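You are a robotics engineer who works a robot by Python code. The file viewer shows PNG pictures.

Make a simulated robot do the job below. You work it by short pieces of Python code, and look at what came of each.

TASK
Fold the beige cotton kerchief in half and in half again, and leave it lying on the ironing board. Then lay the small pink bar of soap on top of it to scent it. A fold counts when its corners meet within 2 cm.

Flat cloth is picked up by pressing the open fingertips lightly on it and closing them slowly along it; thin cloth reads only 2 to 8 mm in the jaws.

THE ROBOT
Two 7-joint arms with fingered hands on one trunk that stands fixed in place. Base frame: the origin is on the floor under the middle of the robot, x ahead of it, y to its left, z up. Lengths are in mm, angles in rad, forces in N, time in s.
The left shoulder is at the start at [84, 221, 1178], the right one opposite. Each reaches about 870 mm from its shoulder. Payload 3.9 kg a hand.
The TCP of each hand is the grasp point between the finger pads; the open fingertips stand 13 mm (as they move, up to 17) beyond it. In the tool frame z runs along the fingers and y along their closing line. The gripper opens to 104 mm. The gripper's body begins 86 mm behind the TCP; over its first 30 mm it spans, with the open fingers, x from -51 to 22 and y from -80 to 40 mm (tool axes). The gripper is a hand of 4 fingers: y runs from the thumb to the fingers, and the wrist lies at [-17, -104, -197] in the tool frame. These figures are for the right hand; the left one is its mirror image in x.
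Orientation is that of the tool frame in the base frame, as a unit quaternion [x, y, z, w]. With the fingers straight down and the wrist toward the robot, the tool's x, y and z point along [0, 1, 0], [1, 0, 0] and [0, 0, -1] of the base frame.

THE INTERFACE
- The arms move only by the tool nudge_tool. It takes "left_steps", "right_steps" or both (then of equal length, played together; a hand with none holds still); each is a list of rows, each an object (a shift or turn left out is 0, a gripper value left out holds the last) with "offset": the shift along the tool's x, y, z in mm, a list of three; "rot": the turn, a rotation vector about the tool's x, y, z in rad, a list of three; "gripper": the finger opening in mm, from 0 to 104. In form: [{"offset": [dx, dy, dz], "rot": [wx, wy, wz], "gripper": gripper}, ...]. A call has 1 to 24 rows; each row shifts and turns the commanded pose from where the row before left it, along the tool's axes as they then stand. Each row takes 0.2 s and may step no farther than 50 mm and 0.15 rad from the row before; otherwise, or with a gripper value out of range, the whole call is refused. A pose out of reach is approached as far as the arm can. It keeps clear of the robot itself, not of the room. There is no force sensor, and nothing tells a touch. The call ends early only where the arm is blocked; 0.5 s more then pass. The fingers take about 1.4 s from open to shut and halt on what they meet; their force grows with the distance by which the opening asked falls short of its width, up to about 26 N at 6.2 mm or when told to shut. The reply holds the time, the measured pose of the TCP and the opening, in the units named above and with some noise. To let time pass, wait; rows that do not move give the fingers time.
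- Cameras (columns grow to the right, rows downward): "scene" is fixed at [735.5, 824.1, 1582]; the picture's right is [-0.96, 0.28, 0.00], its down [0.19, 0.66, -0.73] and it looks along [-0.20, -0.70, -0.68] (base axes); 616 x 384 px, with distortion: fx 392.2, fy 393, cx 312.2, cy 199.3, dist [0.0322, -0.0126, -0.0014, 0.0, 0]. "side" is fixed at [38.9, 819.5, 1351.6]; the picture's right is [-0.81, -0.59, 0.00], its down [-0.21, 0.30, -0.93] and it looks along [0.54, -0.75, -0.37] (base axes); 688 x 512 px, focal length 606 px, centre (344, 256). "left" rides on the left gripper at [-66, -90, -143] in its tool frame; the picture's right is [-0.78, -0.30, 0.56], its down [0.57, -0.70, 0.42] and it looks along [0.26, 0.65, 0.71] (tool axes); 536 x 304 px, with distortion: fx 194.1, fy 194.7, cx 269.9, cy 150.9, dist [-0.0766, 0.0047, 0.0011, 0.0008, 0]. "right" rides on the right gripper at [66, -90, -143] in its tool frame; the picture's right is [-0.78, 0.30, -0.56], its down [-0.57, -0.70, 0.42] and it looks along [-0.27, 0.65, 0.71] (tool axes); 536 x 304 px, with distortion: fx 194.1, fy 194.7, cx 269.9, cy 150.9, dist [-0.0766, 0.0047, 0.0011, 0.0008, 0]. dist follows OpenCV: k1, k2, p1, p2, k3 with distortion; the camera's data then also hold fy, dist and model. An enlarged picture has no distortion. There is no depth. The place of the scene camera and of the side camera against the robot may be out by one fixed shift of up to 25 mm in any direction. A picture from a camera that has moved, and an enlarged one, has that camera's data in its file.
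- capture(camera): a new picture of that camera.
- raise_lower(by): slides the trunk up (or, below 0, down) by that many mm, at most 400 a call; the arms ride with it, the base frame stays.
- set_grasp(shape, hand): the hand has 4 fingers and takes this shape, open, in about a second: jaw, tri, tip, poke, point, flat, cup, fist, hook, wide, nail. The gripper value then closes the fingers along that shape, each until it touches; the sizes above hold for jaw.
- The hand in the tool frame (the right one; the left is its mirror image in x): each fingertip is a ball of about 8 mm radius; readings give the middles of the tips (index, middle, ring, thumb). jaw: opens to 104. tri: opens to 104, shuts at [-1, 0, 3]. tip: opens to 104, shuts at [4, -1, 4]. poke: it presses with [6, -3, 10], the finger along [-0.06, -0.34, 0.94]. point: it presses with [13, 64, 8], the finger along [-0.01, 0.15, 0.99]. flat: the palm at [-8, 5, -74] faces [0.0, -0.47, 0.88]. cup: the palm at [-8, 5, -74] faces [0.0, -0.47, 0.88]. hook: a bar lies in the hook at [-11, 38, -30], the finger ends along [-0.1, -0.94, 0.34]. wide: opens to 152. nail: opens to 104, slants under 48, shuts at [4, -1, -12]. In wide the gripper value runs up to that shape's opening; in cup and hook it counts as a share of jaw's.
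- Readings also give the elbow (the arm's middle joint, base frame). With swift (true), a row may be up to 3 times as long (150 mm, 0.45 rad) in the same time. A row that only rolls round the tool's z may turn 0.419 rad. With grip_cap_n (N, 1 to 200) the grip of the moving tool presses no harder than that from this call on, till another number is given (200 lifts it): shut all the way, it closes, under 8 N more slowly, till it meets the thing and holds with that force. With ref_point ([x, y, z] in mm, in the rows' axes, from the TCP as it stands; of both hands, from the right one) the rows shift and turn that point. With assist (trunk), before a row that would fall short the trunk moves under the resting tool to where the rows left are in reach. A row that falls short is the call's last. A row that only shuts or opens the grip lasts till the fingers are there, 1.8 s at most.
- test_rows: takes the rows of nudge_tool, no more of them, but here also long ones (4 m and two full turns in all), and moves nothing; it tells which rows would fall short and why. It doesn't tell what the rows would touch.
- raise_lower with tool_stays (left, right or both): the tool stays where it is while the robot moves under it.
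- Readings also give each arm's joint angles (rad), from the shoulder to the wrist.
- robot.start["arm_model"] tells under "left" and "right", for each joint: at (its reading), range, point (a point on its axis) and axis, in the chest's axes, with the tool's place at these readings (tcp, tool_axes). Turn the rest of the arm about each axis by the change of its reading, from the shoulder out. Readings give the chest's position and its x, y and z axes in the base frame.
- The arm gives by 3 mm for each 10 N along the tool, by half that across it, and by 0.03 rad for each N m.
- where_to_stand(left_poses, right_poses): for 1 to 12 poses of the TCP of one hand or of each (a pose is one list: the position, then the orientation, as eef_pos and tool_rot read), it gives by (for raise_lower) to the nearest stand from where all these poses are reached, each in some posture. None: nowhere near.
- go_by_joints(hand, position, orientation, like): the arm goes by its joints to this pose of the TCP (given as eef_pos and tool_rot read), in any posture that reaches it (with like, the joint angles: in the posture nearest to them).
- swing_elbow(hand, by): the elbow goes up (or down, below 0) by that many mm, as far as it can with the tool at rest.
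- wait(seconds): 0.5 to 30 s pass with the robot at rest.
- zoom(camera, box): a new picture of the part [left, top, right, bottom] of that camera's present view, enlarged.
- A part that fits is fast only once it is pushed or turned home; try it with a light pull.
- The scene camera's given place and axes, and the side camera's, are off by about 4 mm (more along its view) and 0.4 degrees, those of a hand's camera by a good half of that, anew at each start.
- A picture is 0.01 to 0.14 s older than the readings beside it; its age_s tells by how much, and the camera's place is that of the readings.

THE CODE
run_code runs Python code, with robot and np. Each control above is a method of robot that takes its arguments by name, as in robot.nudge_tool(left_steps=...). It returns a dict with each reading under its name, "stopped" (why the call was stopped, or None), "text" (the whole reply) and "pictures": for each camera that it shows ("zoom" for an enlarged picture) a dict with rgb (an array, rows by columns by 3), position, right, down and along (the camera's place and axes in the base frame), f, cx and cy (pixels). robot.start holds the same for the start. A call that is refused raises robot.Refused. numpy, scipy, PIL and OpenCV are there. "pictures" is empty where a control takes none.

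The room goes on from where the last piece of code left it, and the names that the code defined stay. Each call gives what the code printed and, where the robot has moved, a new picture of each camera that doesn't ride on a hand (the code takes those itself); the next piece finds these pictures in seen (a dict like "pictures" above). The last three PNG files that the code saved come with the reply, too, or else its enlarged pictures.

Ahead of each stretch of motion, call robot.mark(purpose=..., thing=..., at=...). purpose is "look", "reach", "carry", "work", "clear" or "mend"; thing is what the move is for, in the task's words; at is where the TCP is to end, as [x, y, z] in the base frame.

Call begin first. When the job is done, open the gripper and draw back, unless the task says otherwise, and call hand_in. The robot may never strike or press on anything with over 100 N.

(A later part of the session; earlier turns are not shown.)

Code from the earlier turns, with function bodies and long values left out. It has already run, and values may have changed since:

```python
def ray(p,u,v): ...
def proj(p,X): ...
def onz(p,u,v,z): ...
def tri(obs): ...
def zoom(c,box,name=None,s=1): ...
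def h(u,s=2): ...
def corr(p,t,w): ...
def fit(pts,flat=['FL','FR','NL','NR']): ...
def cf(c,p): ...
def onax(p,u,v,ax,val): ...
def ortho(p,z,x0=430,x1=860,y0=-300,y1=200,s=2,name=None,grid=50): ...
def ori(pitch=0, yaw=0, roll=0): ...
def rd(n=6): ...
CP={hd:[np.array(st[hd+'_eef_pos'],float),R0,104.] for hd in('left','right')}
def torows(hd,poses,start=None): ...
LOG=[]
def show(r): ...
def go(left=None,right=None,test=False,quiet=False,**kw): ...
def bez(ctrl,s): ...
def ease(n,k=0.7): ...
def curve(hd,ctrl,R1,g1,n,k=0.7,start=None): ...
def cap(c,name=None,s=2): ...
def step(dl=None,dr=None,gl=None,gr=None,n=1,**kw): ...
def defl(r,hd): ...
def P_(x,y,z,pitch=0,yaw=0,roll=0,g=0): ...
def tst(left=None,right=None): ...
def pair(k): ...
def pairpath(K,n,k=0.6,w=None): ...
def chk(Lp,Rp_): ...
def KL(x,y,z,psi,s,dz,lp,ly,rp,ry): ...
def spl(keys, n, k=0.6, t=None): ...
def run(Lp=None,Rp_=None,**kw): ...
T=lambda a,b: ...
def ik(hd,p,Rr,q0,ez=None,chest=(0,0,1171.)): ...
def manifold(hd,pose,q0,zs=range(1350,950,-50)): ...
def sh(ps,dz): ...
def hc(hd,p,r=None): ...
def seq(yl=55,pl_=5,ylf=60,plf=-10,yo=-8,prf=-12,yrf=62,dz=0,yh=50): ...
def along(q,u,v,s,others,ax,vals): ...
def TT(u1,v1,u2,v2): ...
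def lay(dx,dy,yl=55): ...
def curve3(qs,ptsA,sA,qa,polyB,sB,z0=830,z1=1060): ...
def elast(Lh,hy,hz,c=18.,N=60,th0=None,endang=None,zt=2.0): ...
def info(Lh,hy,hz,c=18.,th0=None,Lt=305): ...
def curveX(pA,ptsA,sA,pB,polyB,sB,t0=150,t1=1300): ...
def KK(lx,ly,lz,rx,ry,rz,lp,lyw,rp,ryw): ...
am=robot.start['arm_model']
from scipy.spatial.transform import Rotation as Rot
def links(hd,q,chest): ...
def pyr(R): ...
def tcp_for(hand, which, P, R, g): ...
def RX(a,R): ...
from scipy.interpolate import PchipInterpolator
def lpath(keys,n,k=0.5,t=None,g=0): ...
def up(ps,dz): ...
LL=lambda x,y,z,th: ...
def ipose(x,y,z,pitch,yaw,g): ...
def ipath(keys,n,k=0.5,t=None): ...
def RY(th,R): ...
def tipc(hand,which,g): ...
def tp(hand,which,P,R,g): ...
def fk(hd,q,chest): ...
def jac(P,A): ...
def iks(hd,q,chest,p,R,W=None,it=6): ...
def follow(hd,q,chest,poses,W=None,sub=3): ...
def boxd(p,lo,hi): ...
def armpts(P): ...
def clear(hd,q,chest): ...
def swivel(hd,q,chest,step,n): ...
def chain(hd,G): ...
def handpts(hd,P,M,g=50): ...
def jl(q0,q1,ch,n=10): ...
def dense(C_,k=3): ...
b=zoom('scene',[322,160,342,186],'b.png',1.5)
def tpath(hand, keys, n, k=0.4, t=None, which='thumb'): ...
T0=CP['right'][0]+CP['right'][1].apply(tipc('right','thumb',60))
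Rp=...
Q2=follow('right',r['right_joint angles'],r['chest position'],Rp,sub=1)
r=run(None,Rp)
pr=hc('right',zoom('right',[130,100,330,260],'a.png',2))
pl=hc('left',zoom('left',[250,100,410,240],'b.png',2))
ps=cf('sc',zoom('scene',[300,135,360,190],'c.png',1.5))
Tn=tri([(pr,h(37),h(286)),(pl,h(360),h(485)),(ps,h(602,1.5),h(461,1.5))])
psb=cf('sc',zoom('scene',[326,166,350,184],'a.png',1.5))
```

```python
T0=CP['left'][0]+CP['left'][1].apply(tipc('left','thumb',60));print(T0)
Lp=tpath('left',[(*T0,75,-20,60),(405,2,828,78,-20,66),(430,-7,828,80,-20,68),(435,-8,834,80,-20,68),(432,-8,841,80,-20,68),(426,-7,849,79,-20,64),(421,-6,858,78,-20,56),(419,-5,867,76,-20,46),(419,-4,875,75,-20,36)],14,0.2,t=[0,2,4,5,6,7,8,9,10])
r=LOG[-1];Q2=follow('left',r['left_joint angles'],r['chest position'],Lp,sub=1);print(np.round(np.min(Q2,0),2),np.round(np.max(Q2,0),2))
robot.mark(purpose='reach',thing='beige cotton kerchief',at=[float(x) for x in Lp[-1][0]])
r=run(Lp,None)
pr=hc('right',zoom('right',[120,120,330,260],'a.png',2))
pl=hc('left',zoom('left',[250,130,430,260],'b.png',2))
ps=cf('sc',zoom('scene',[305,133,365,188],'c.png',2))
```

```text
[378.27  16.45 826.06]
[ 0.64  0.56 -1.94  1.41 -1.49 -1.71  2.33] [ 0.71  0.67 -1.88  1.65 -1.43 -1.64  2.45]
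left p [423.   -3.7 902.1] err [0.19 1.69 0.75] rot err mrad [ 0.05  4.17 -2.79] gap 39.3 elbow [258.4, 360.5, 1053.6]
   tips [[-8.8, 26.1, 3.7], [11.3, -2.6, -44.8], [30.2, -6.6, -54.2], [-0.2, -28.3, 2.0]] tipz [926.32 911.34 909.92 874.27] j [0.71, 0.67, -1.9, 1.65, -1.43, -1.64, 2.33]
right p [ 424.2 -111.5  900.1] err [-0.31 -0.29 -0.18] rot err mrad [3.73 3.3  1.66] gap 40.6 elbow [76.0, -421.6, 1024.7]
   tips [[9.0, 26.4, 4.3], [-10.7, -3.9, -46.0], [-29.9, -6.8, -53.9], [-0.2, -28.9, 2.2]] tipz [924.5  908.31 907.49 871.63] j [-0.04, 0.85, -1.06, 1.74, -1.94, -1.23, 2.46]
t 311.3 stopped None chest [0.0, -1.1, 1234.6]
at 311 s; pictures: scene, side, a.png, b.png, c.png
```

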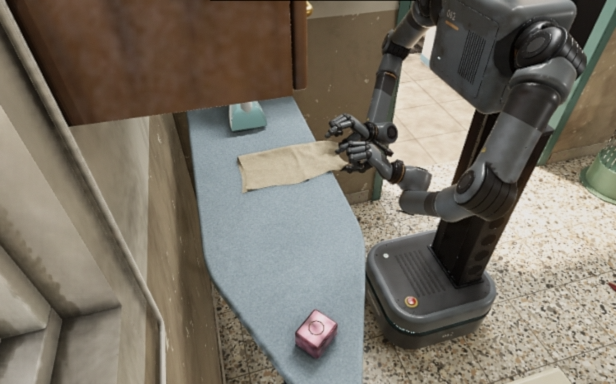

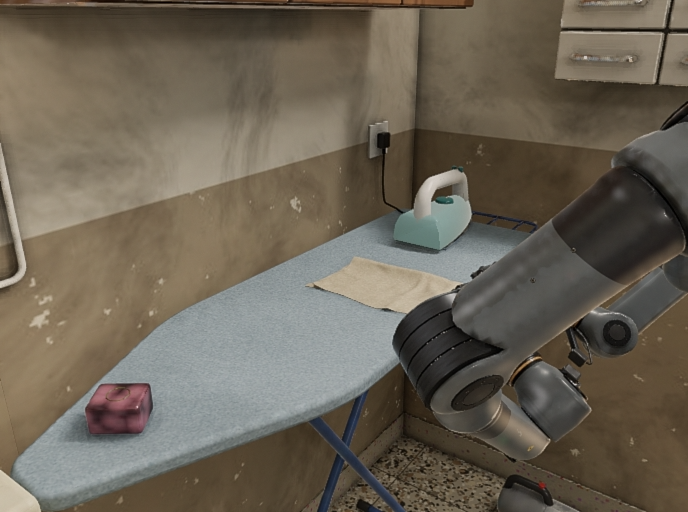

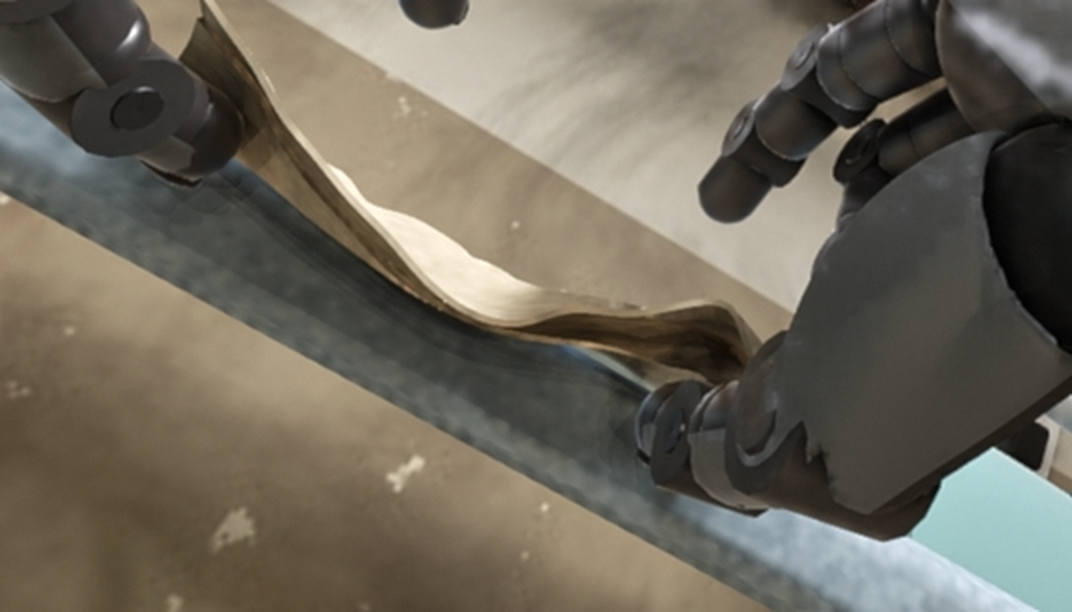

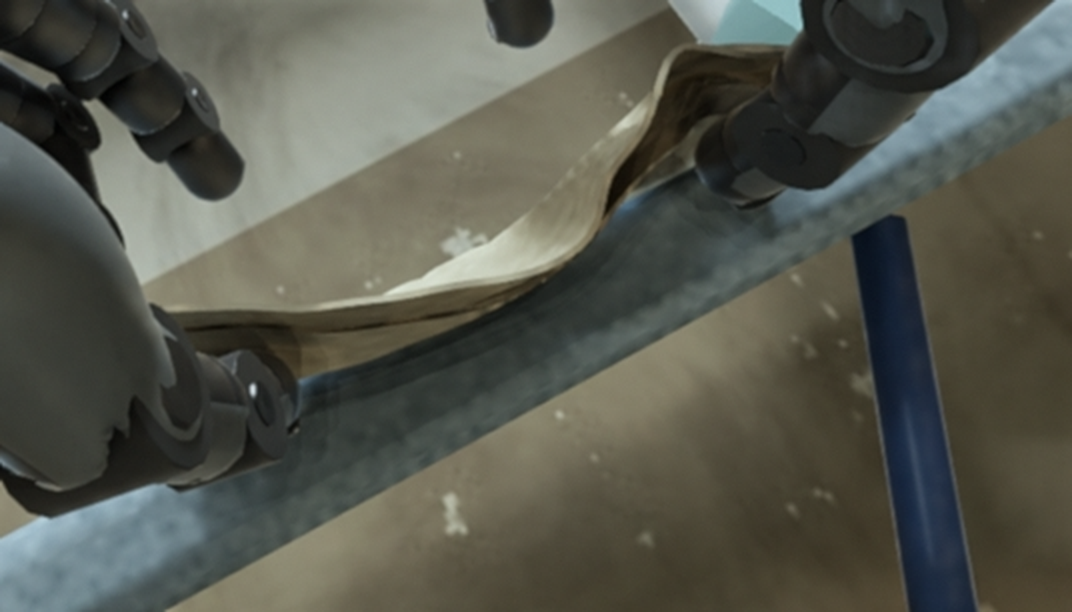

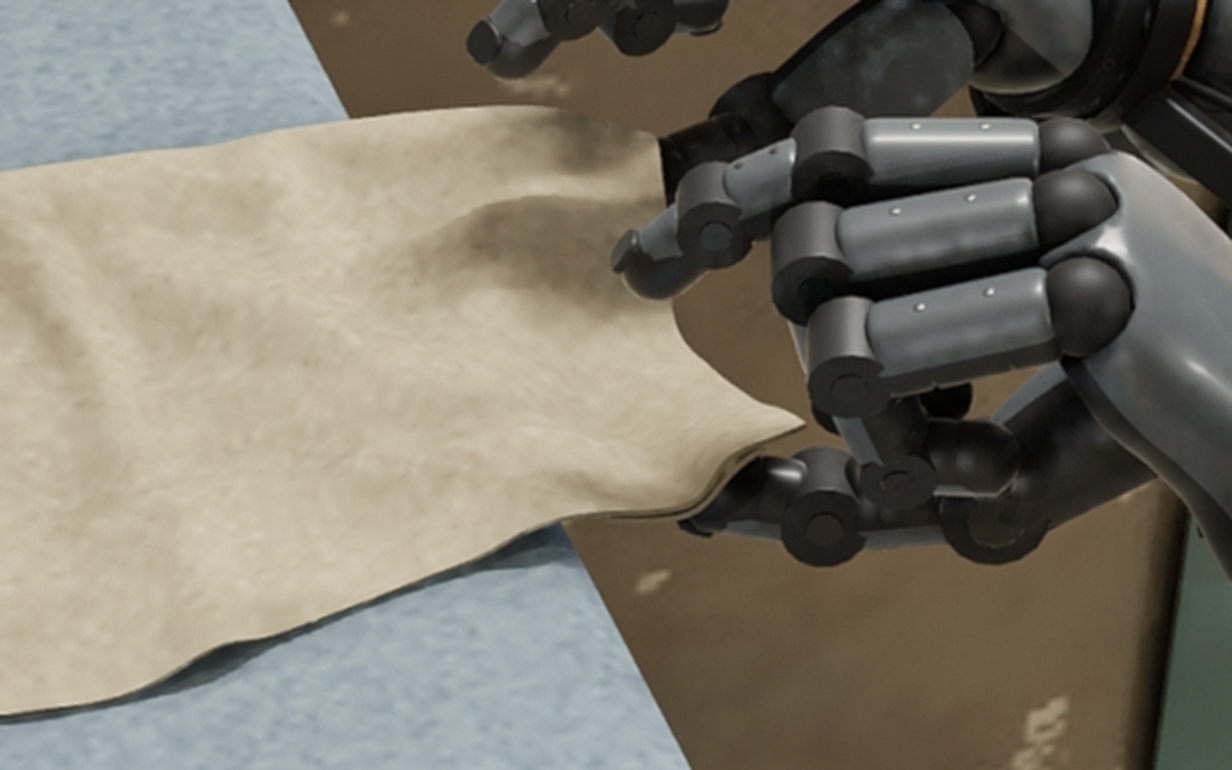

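```python
r=LOG[-1]
def tipsw(hd,r=None):
    r=r or LOG[-1];return np.array(r[hd+'_eef_pos'])+Rot.from_quat(r[hd+'_tool_rot']).apply(r[hd+'_fingertips'])
print(tipsw('left'),tipsw('right'))
prb=hc('right',zoom('right',[125,100,205,170],'a.png',2))
psb=cf('sc',zoom('scene',[330,156,354,176],'b.png',1.5))
plb=hc('left',zoom('left',[340,125,410,180],'c.png',2))
for z in(884,888,892):
    print(z,[np.round(onz(ps,h(u),h(v),z)).tolist() for u,v in[(350,118),(450,106),(540,106),(600,118),(658,135),(665,200),(675,320)]])
```

```text
[[429.76 -15.52 926.32]
 [385.68  22.05 911.34]
 [382.69  43.28 909.92]
 [417.75  -2.03 874.27]] [[ 433.52 -100.8   924.5 ]
 [ 381.36 -130.03  908.31]
 [ 376.48 -150.4   907.49]
 [ 418.87 -112.53  871.63]]
884 [[455.0, -139.0, 884.0], [432.0, -137.0, 884.0], [413.0, -132.0, 884.0], [402.0, -124.0, 884.0], [392.0, -114.0, 884.0], [398.0, -91.0, 884.0], [410.0, -49.0, 884.0]]
888 [[456.0, -134.0, 888.0], [434.0, -132.0, 888.0], [415.0, -126.0, 888.0], [404.0, -118.0, 888.0], [394.0, -109.0, 888.0], [400.0, -85.0, 888.0], [412.0, -44.0, 888.0]]
892 [[458.0, -128.0, 892.0], [436.0, -126.0, 892.0], [417.0, -121.0, 892.0], [406.0, -113.0, 892.0], [396.0, -103.0, 892.0], [402.0, -80.0, 892.0], [414.0, -39.0, 892.0]]
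at 311 s; pictures: a.png, b.png, c.png
```

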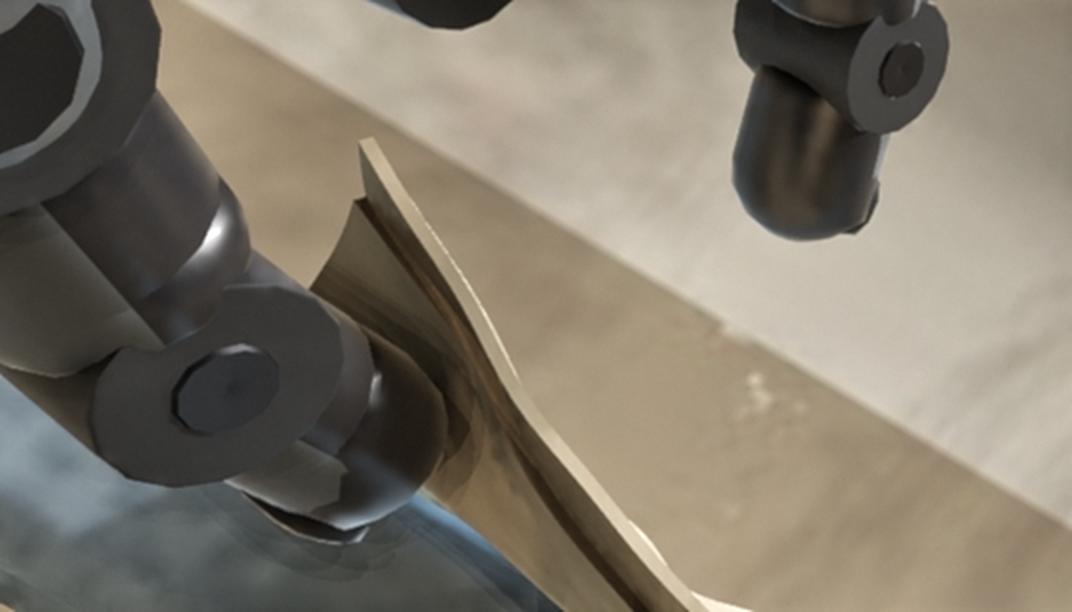

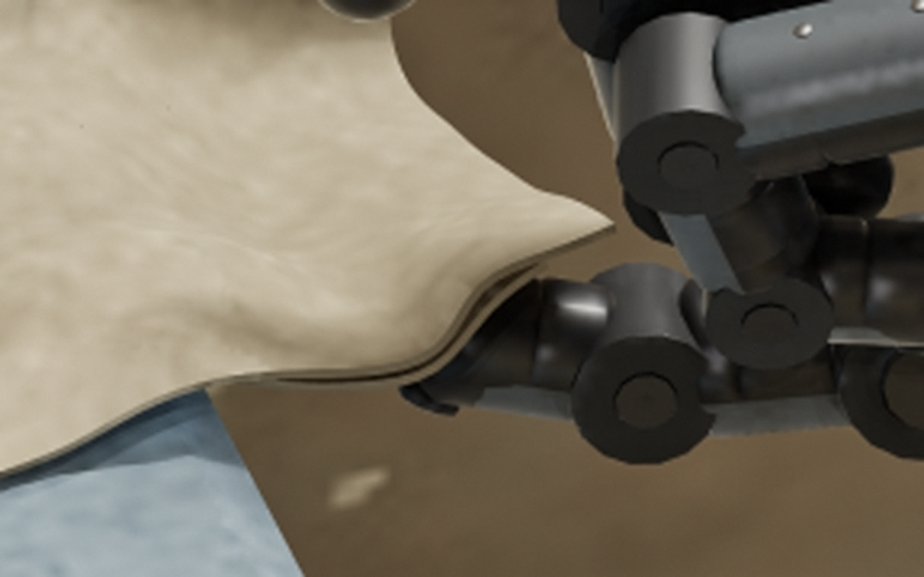

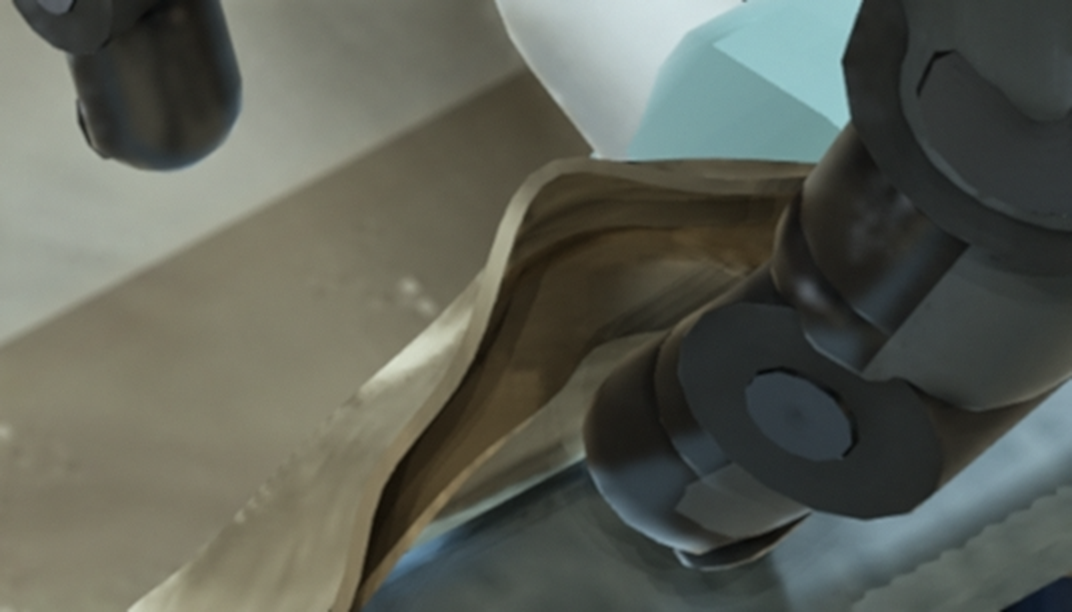

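```python
Tn=tri([(prb,h(365),h(140)),(psb,h(613,1.5),h(228,1.5))]);Bn=tri([(prb,h(357),h(200)),(psb,h(546,1.5),h(268,1.5))]);print(Tn,Bn)
print(curveX(psb,[(210,385),(300,388),(400,380),(440,355),(480,310),(520,280)],1.5,prb,[(357,200),(312,288),(300,330)],2))
for y in(6,10): print([np.round(onax(psb,h(u,1.5),h(v,1.5),1,y)).tolist() for u,v in[(210,385),(300,388),(400,380),(440,355),(480,310),(520,280)]])
print('upper hem top',tri([(plb,h(560),h(160)),(pr,h(712),h(300))]))
print('Fn',tri([(plb,h(810),h(172)),(ps,h(658),h(135))]))
```

```text
(array([402.76,   6.87, 895.67]), [0.6, 0.6]) (array([411.76,   8.42, 892.94]), [0.5, 0.5])
[[463.42  34.07 906.92  12.47]
 [449.35  26.29 897.31   0.33]
 [432.71  15.75 886.66   0.31]
 [427.13  14.09 887.95   0.92]
 [422.18  13.58 893.31   1.16]
 [416.06  10.51 894.19   8.22]]
[[453.0, 6.0, 883.0], [442.0, 6.0, 880.0], [429.0, 6.0, 878.0], [424.0, 6.0, 881.0], [419.0, 6.0, 887.0], [414.0, 6.0, 890.0]]
[[455.0, 10.0, 886.0], [443.0, 10.0, 883.0], [430.0, 10.0, 882.0], [426.0, 10.0, 884.0], [421.0, 10.0, 890.0], [416.0, 10.0, 894.0]]
upper hem top (array([386.99, -96.77, 887.73]), [0.4, 0.4])
Fn (array([ 392.14, -114.68,  881.67]), [1.7, 1.7])
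at 311 s; pictures: none, as the robot has not moved
```

```python
U=curveX(psb,[(613,225),(580,205),(545,190),(510,170),(480,150),(440,115),(410,85),(392,30)],1.5,prb,[(372,138),(420,215),(470,285),(520,385),(600,485),(700,595),(760,680)],2);print(np.round(U,1))
for u,v in[(357,200),(400,262),(440,320),(480,390),(520,455),(570,525),(620,595)]:
    o,d=ray(prb,h(u),h(v));d/=np.linalg.norm(d)
    print((u,v),[np.round(o+d*((x-o[0])/d[0]),1).tolist() for x in(408,412,416)])
```

```text
[[401.2   2.4 893.2   0.8]
 [401.3  -8.1 888.5   0.4]
 [401.2 -19.8 882.2   1.2]
 [402.4 -28.6 879.1   0.9]
 [403.4 -36.5 876.6   0.3]
 [404.5 -48.1 873.8  24. ]
 [408.  -50.1 877.9  76.3]
 [409.5 -53.7 884.2 159.1]]
(357, 200) [[408.0, 6.9, 891.6], [412.0, 8.9, 892.7], [416.0, 10.9, 893.7]]
(400, 262) [[408.0, 0.5, 888.8], [412.0, 2.3, 889.7], [416.0, 4.2, 890.7]]
(440, 320) [[408.0, -5.5, 886.1], [412.0, -3.8, 887.0], [416.0, -2.1, 887.9]]
(480, 390) [[408.0, -12.0, 882.6], [412.0, -10.5, 883.4], [416.0, -9.0, 884.2]]
(520, 455) [[408.0, -18.3, 879.4], [412.0, -16.9, 880.1], [416.0, -15.5, 880.8]]
(570, 525) [[408.0, -25.4, 876.4], [412.0, -24.2, 877.0], [416.0, -23.0, 877.6]]
(620, 595) [[408.0, -32.4, 873.3], [412.0, -31.4, 873.9], [416.0, -30.4, 874.4]]
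at 311 s; pictures: none, as the robot has not moved
```

```python
Lp=tpath('left',[(419,-4,875,75,-20,36),(422,-6,873,68,-20,24),(422.5,-6,873.5,63,-20,12),(422.5,-6,875,62,-20,0)],7,0.2,t=[0,1,2,3])
Rp=tpath('right',[(420,-112,872,75,10,40),(417,-111,873,73,10,27),(416,-111,874,70,10,13),(416,-111,876,68,10,0)],7,0.2,t=[0,1,2,3])
Lp+=[Lp[-1]]*2;Rp+=[Rp[-1]]*2
robot.mark(purpose='reach',thing='beige cotton kerchief',at=[float(x) for x in Lp[-1][0]])
r=run(Lp,Rp,grip_cap_n=6)
pr=hc('right',zoom('right',[120,120,330,260],'a.png',2))
pl=hc('left',zoom('left',[250,130,430,260],'b.png',2))
ps=cf('sc',zoom('scene',[305,133,365,188],'c.png',2))
print(tipsw('left'),tipsw('right'))
```

```text
left p [421.7  -6.5 884.1] err [-2.14 -0.01  0.23] rot err mrad [-1.87  2.09 -0.62] gap 0.1 elbow [261.6, 371.8, 1068.4]
   tips [[-6.9, 5.3, 5.3], [11.9, -3.5, -46.3], [30.2, -6.6, -54.2], [0.7, -7.6, 3.8]] tipz [886.3  902.77 903.71 875.6 ] j [0.73, 0.73, -1.9, 1.79, -1.26, -1.5, 2.26]
right p [ 415.5 -110.3  884.9] err [-0.99  0.61 -0.07] rot err mrad [ 1.72 -3.2  -4.5 ] gap 0.0 elbow [62.4, -430.4, 1031.6]
   tips [[6.9, 7.3, 4.7], [-10.7, -3.9, -46.0], [-29.9, -6.8, -53.9], [0.9, -8.7, 4.2]] tipz [889.94 898.35 898.57 875.26] j [-0.08, 0.88, -1.06, 1.8, -1.87, -1.15, 2.4]
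t 313.7 stopped None chest [0.0, -1.1, 1234.4]
[[426.07 -15.43 886.3 ]
 [385.87  19.28 902.77]
 [384.22  39.37 903.71]
 [421.72  -5.79 875.6 ]] [[ 421.31 -102.31  889.94]
 [ 373.79 -128.33  898.35]
 [ 368.75 -148.68  898.57]
 [ 416.   -109.29  875.26]]
at 314 s; pictures: scene, side, a.png, b.png, c.png
```

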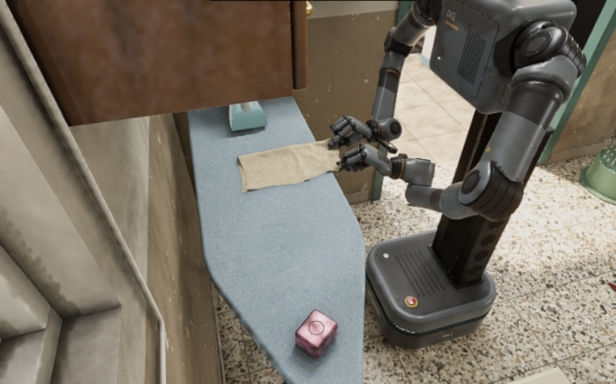

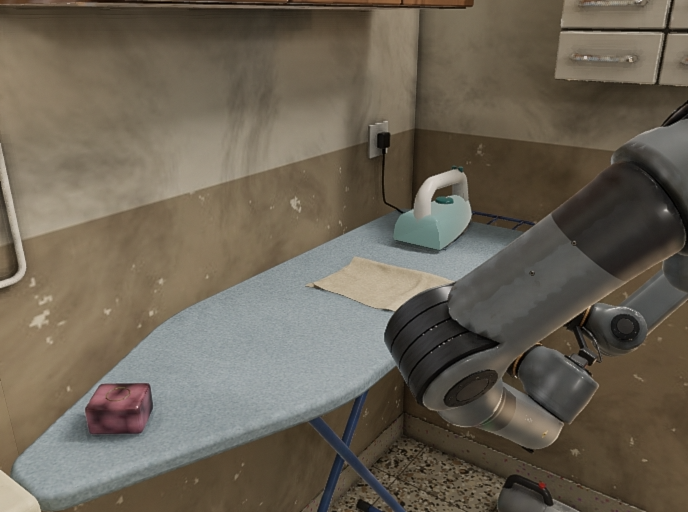

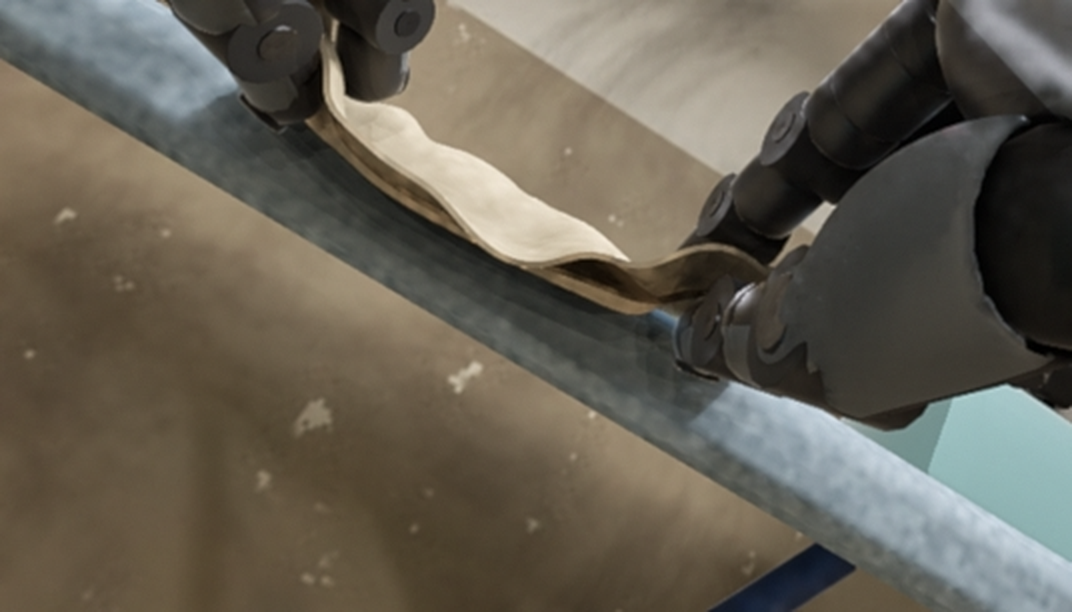

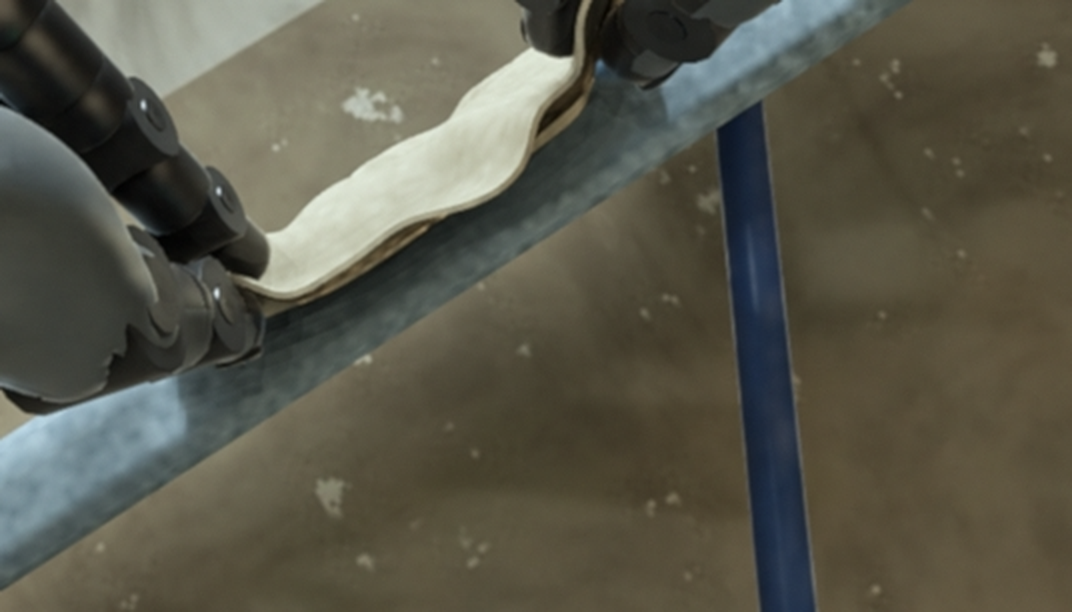

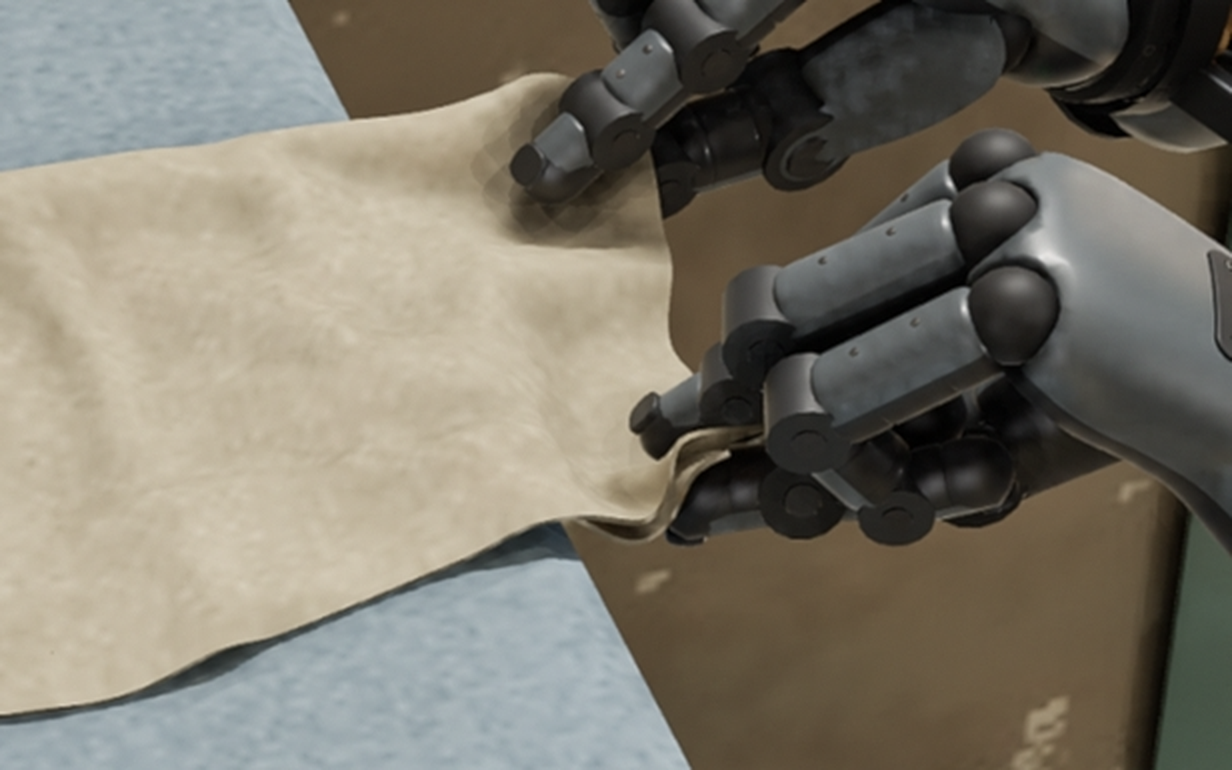

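```python
GL0=CP['left'][1];GR0=CP['right'][1]
PC={'left':np.array([-3,-1,4.5]),'right':np.array([4,-.7,4.5])}
def fpose(hd,x,y,z,th):
    R=RY(th,GL0 if hd=='left' else GR0);return (np.array([x,y,z],float)-R.apply(PC[hd]),R,0.)
def fpath(K,n,k=0.5,t=None):
    # rows: lx,ly,lz,lth, rx,ry,rz,rth  (pinch points)
    K=np.array(K,float)
    if t is None: t=np.r_[0,np.cumsum(np.linalg.norm(np.diff(K[:,:3],axis=0),axis=1)+np.linalg.norm(np.diff(K[:,4:7],axis=0),axis=1)+np.abs(np.diff(K[:,3]))*1.5+1e-3)]
    t=np.array(t,float);f=PchipInterpolator(t/t[-1],K);V=[f(e) for e in np.minimum(ease(n,k),1)]
    return [fpose('left',*v[:4]) for v in V],[fpose('right',*v[4:]) for v in V]
def chk(Lp,Rp):
    r=LOG[-1];ch=r['chest position']
    for hd,ps_ in(('left',Lp),('right',Rp)):
        if ps_ is None: continue
        Q=np.array(follow(hd,r[hd+'_joint angles'],ch,ps_,sub=1));cl=[clear(hd,q,ch) for q in Q];l,u=np.array(am[hd]['range']).T
        m={k:min(c[k] for c in cl) for k in('cup','cab','brd','cam')}
        print(hd,m,'lim',round(float(np.min(np.minimum(Q-l,u-Q))),2),'E',cl[-1]['E'],np.round(Q[-1],2))
        assert m['cup']>100 and m['cab']>90 and m['cam']>40
F0=np.r_[CP['left'][0]+GL0.apply(PC['left']),0,CP['right'][0]+GR0.apply(PC['right']),0];print(F0)
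F1=[459,-3,936,30, 453,-111,936,36]
Lp,Rp=fpath([F0,[428,-8,894,3,422,-108,894,6],[441,-5,913,13,435,-110,913,18],F1],9,0.5)
chk(Lp,Rp)
robot.mark(purpose='work',thing='beige cotton kerchief',at=[float(x) for x in Lp[-1][0]])
r=run(Lp,Rp)
pr=hc('right',zoom('right',[120,120,330,280],'a.png',2))
pl=hc('left',zoom('left',[230,110,430,280],'b.png',2))
ps=cf('sc',zoom('scene',[230,120,360,200],'c.png',2))
```

```text
[ 426.11  -10.51  880.87    0.    419.64 -106.3   882.63    0.  ]
left {'cup': 618, 'cab': 389, 'brd': 172, 'cam': 196} lim 0.27 E [272.0, 421.0, 1147.0] [ 0.91  1.   -1.75  2.24 -0.59 -1.18  2.09]
right {'cup': 158, 'cab': 429, 'brd': 188, 'cam': 199} lim 0.18 E [76.0, -458.0, 1062.0] [-0.05  1.02 -0.9   2.34 -0.71 -0.91  1.58]
left p [458.3   0.8 941.2] err [-0.24 -0.22  1.47] rot err mrad [ 1.42  0.55 -6.15] gap 0.1 elbow [270.0, 425.2, 1145.5]
   tips [[-6.5, 1.8, 4.3], [11.6, -2.4, -57.1], [29.3, -3.8, -63.8], [2.3, -9.0, 4.4]] tipz [939.75 984.87 986.61 932.3 ] j [0.9, 1.0, -1.74, 2.24, -0.6, -1.17, 2.08]
right p [ 452.3 -114.8  939.7] err [ 0.48  0.82 -0.04] rot err mrad [ 3.34 -0.69 -1.87] gap 0.0 elbow [78.5, -459.8, 1066.3]
   tips [[6.5, 6.1, 4.1], [-11.5, -2.4, -57.2], [-30.1, -4.5, -63.5], [-1.8, -8.0, 3.9]] tipz [940.2  985.19 987.4  931.97] j [-0.04, 1.03, -0.92, 2.34, -0.71, -0.92, 1.6]
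t 316.4 stopped None chest [-0.5, -1.0, 1234.4]
at 316 s; pictures: scene, side, a.png, b.png, c.png
```

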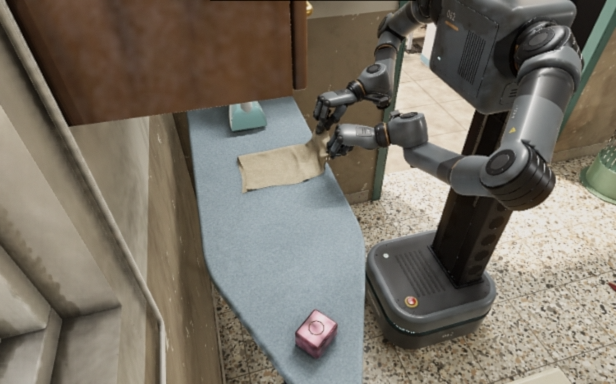

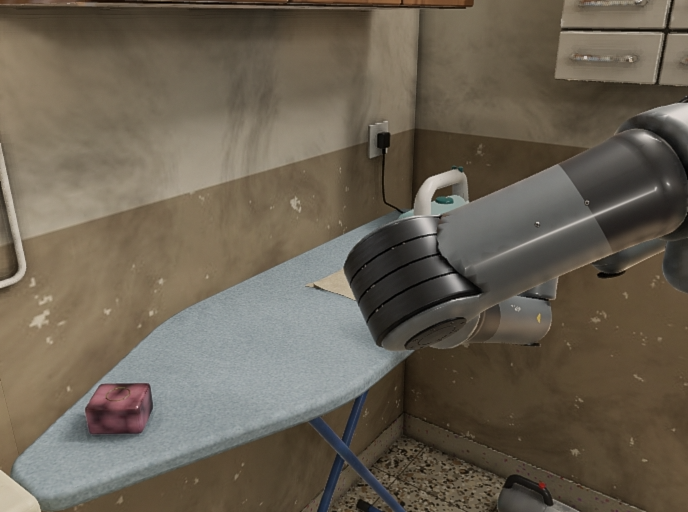

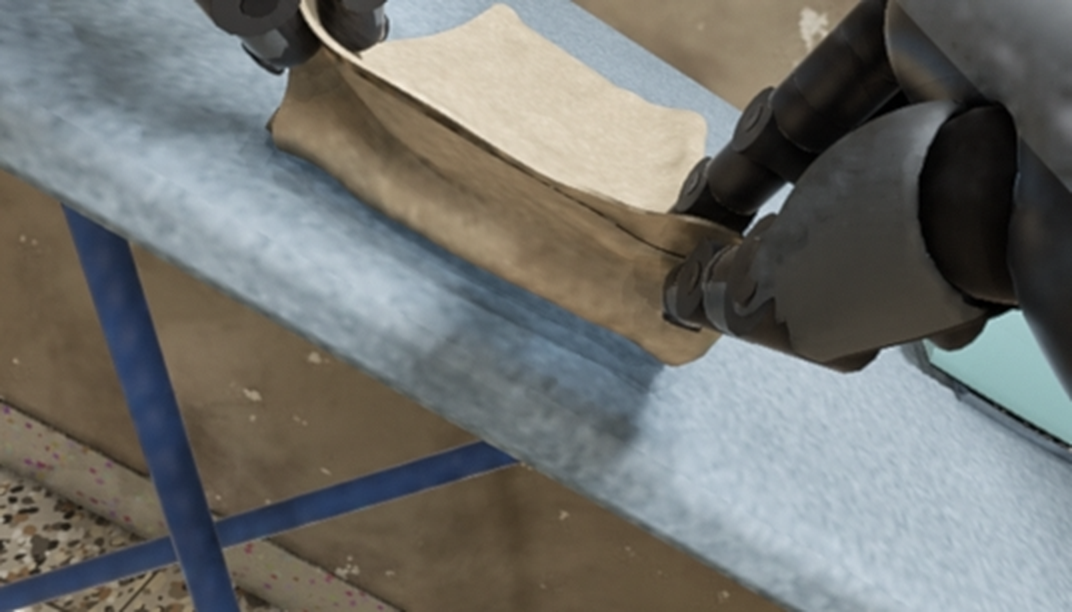

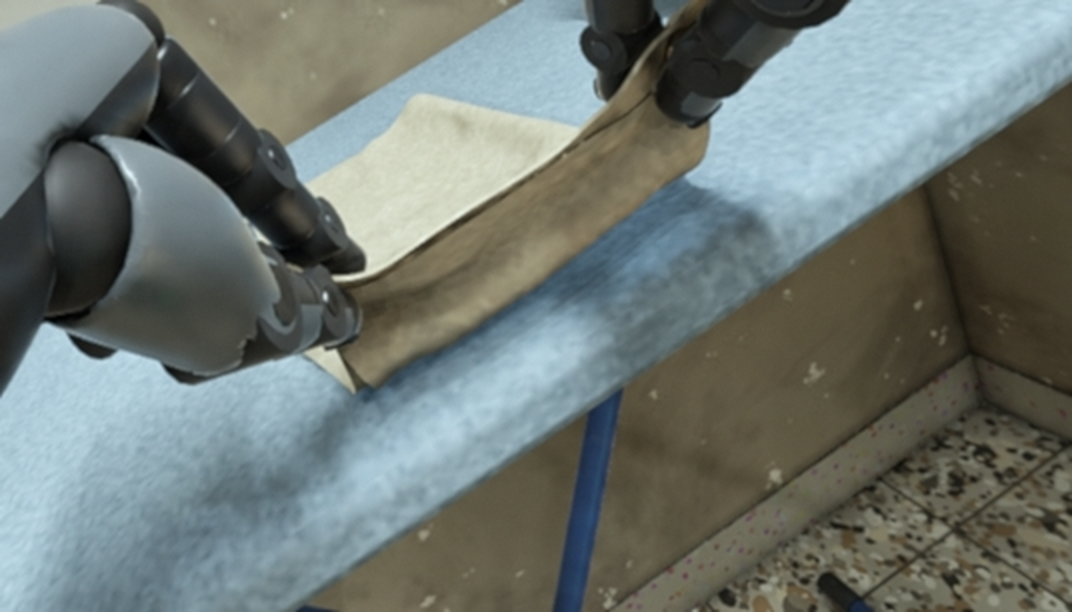

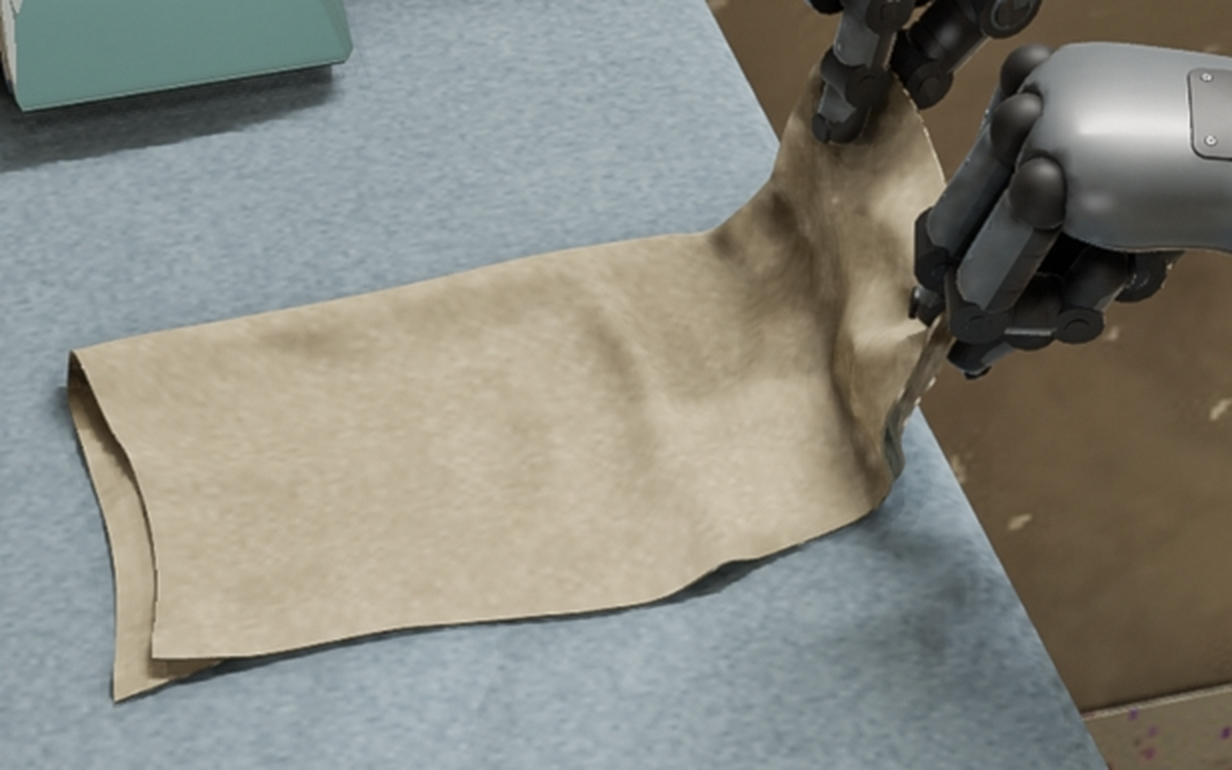

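```python
F2=[640,9,946,80, 628,-97,948,86]
Lp,Rp=fpath([F1,[497,-1,984,50,490,-107,984,56],[528,2,1004,60,520,-104,1003,66],[562,4,1000,67,553,-102,999,73],[604,7,976,74,593,-99,976,80],F2],16,0.55)
chk(Lp,Rp)
robot.mark(purpose='work',thing='beige cotton kerchief',at=[float(x) for x in Lp[-1][0]])
r=run(Lp,Rp)
pr=hc('right',zoom('right',[60,110,340,304],'a.png',2))
pa=cf('sd',zoom('side',[280,200,480,340],'b.png',1.5))
ps=cf('sc',zoom('scene',[225,125,315,200],'c.png',1.5))
```

```text
left {'cup': 595, 'cab': 176, 'brd': 188, 'cam': 209} lim 0.18 E [356.0, 333.0, 1247.0] [ 1.43  0.79 -1.56  1.52  1.48 -0.78  1.07]
right {'cup': 128, 'cab': 169, 'brd': 202, 'cam': 210} lim 0.06 E [310.0, -363.0, 1122.0] [ 0.89  0.73 -0.84  1.62  0.99 -1.36  0.91]
left p [641.5  13.5 950.9] err [-1.06  0.48  2.15] rot err mrad [1.81 1.81 0.74] gap 0.1 elbow [355.8, 333.9, 1245.8]
   tips [[-6.5, 1.8, 4.3], [11.6, -2.4, -57.1], [29.3, -3.8, -63.8], [2.3, -9.0, 4.4]] tipz [948.71 999.   999.48 948.72] j [1.42, 0.79, -1.54, 1.53, 1.46, -0.79, 1.08]
right p [ 629.7 -100.8  951.1] err [-0.41  0.82 -0.21] rot err mrad [ 1.73 -2.29  2.78] gap 0.0 elbow [308.8, -362.5, 1118.9]
   tips [[6.5, 6.1, 4.1], [-11.5, -2.4, -57.2], [-30.1, -4.5, -63.5], [-1.7, -7.8, 4.2]] tipz [ 946.56 1003.43 1006.72  949.21] j [0.88, 0.72, -0.82, 1.62, 0.97, -1.36, 0.9]
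t 320.1 stopped None chest [0.4, -0.4, 1235.2]
at 320 s; pictures: scene, side, a.png, b.png, c.png
```

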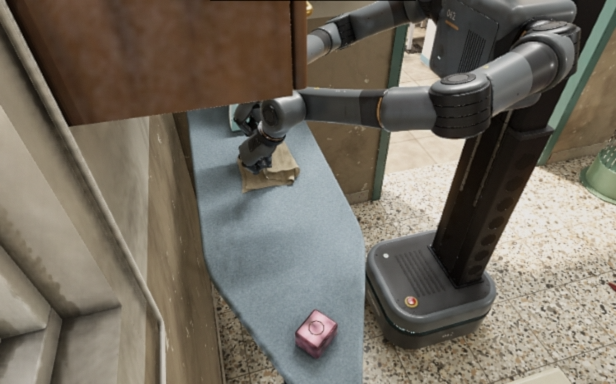

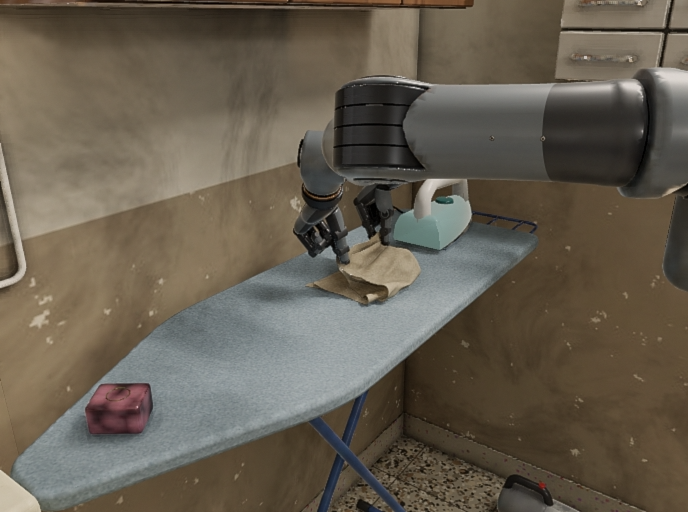

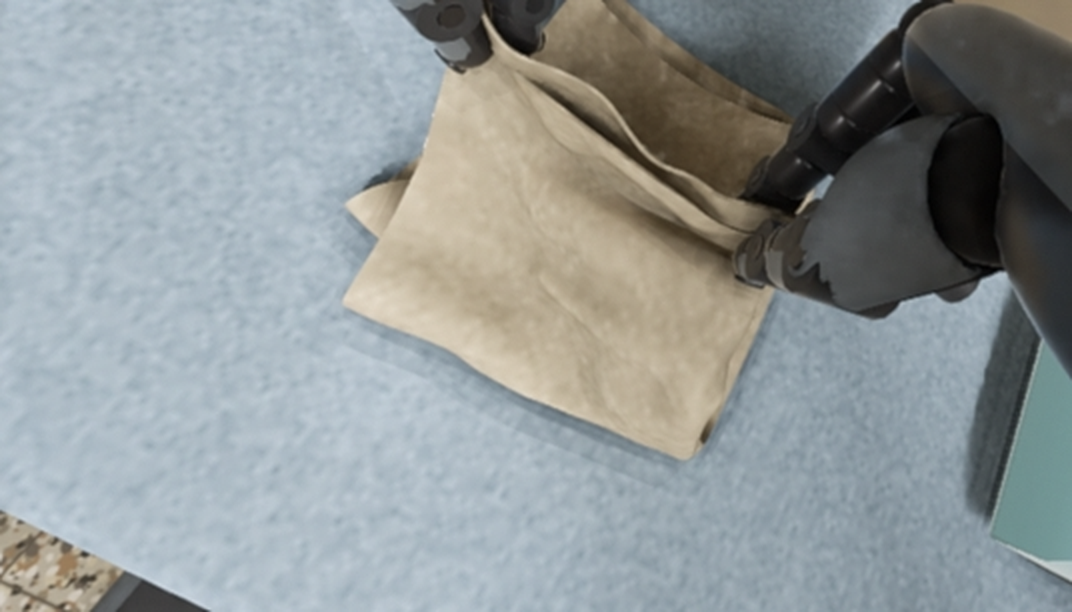

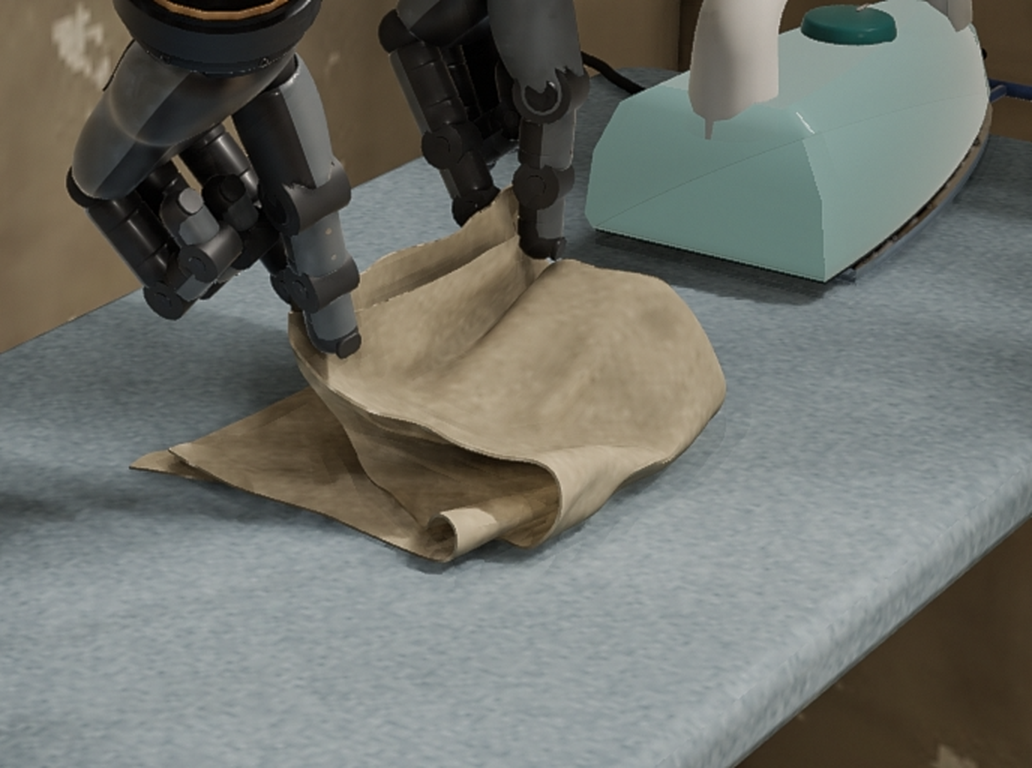

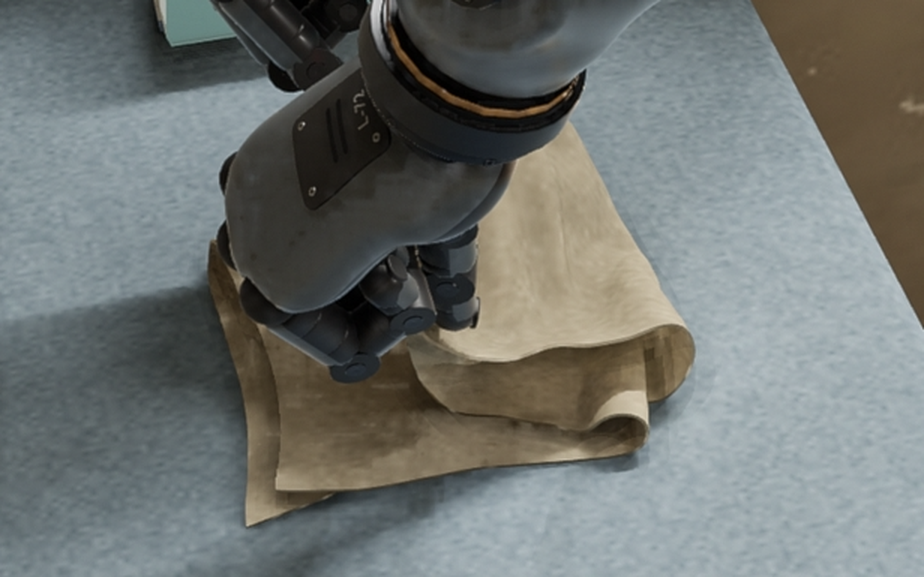

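```python
print('Bf',TT(130,467,247,525),'Tf',TT(169,449,276,488))
print('inner fold',TT(457,535,647,428),'outer',TT(562,490,694,350))
print(tipsw('left'),tipsw('right'))
pa2=cf('sd',zoom('side',[322,245,362,280],'a.png',1.5))
pr2=hc('right',zoom('right',[140,75,220,150],'b.png',2))
pl2=hc('left',zoom('left',[240,80,460,290],'c.png',2))
```

```text
Bf (array([709.39,  31.31, 882.55]), [0.2, 0.2]) Tf (array([697.32,  23.73, 890.02]), [0.2, 0.2])
inner fold (array([568.12,  32.7 , 894.63]), [1.0, 1.0]) outer (array([544.01,   7.63, 906.68]), [2.6, 2.6])
[[641.45   5.81 948.71]
 [658.16  41.95 999.  ]
 [660.    60.84 999.48]
 [631.72  15.77 948.72]] [[ 634.14  -93.32  946.56]
 [ 645.23 -121.54 1003.43]
 [ 645.46 -141.01 1006.72]
 [ 621.01 -102.33  949.21]]
at 320 s; pictures: a.png, b.png, c.png
```

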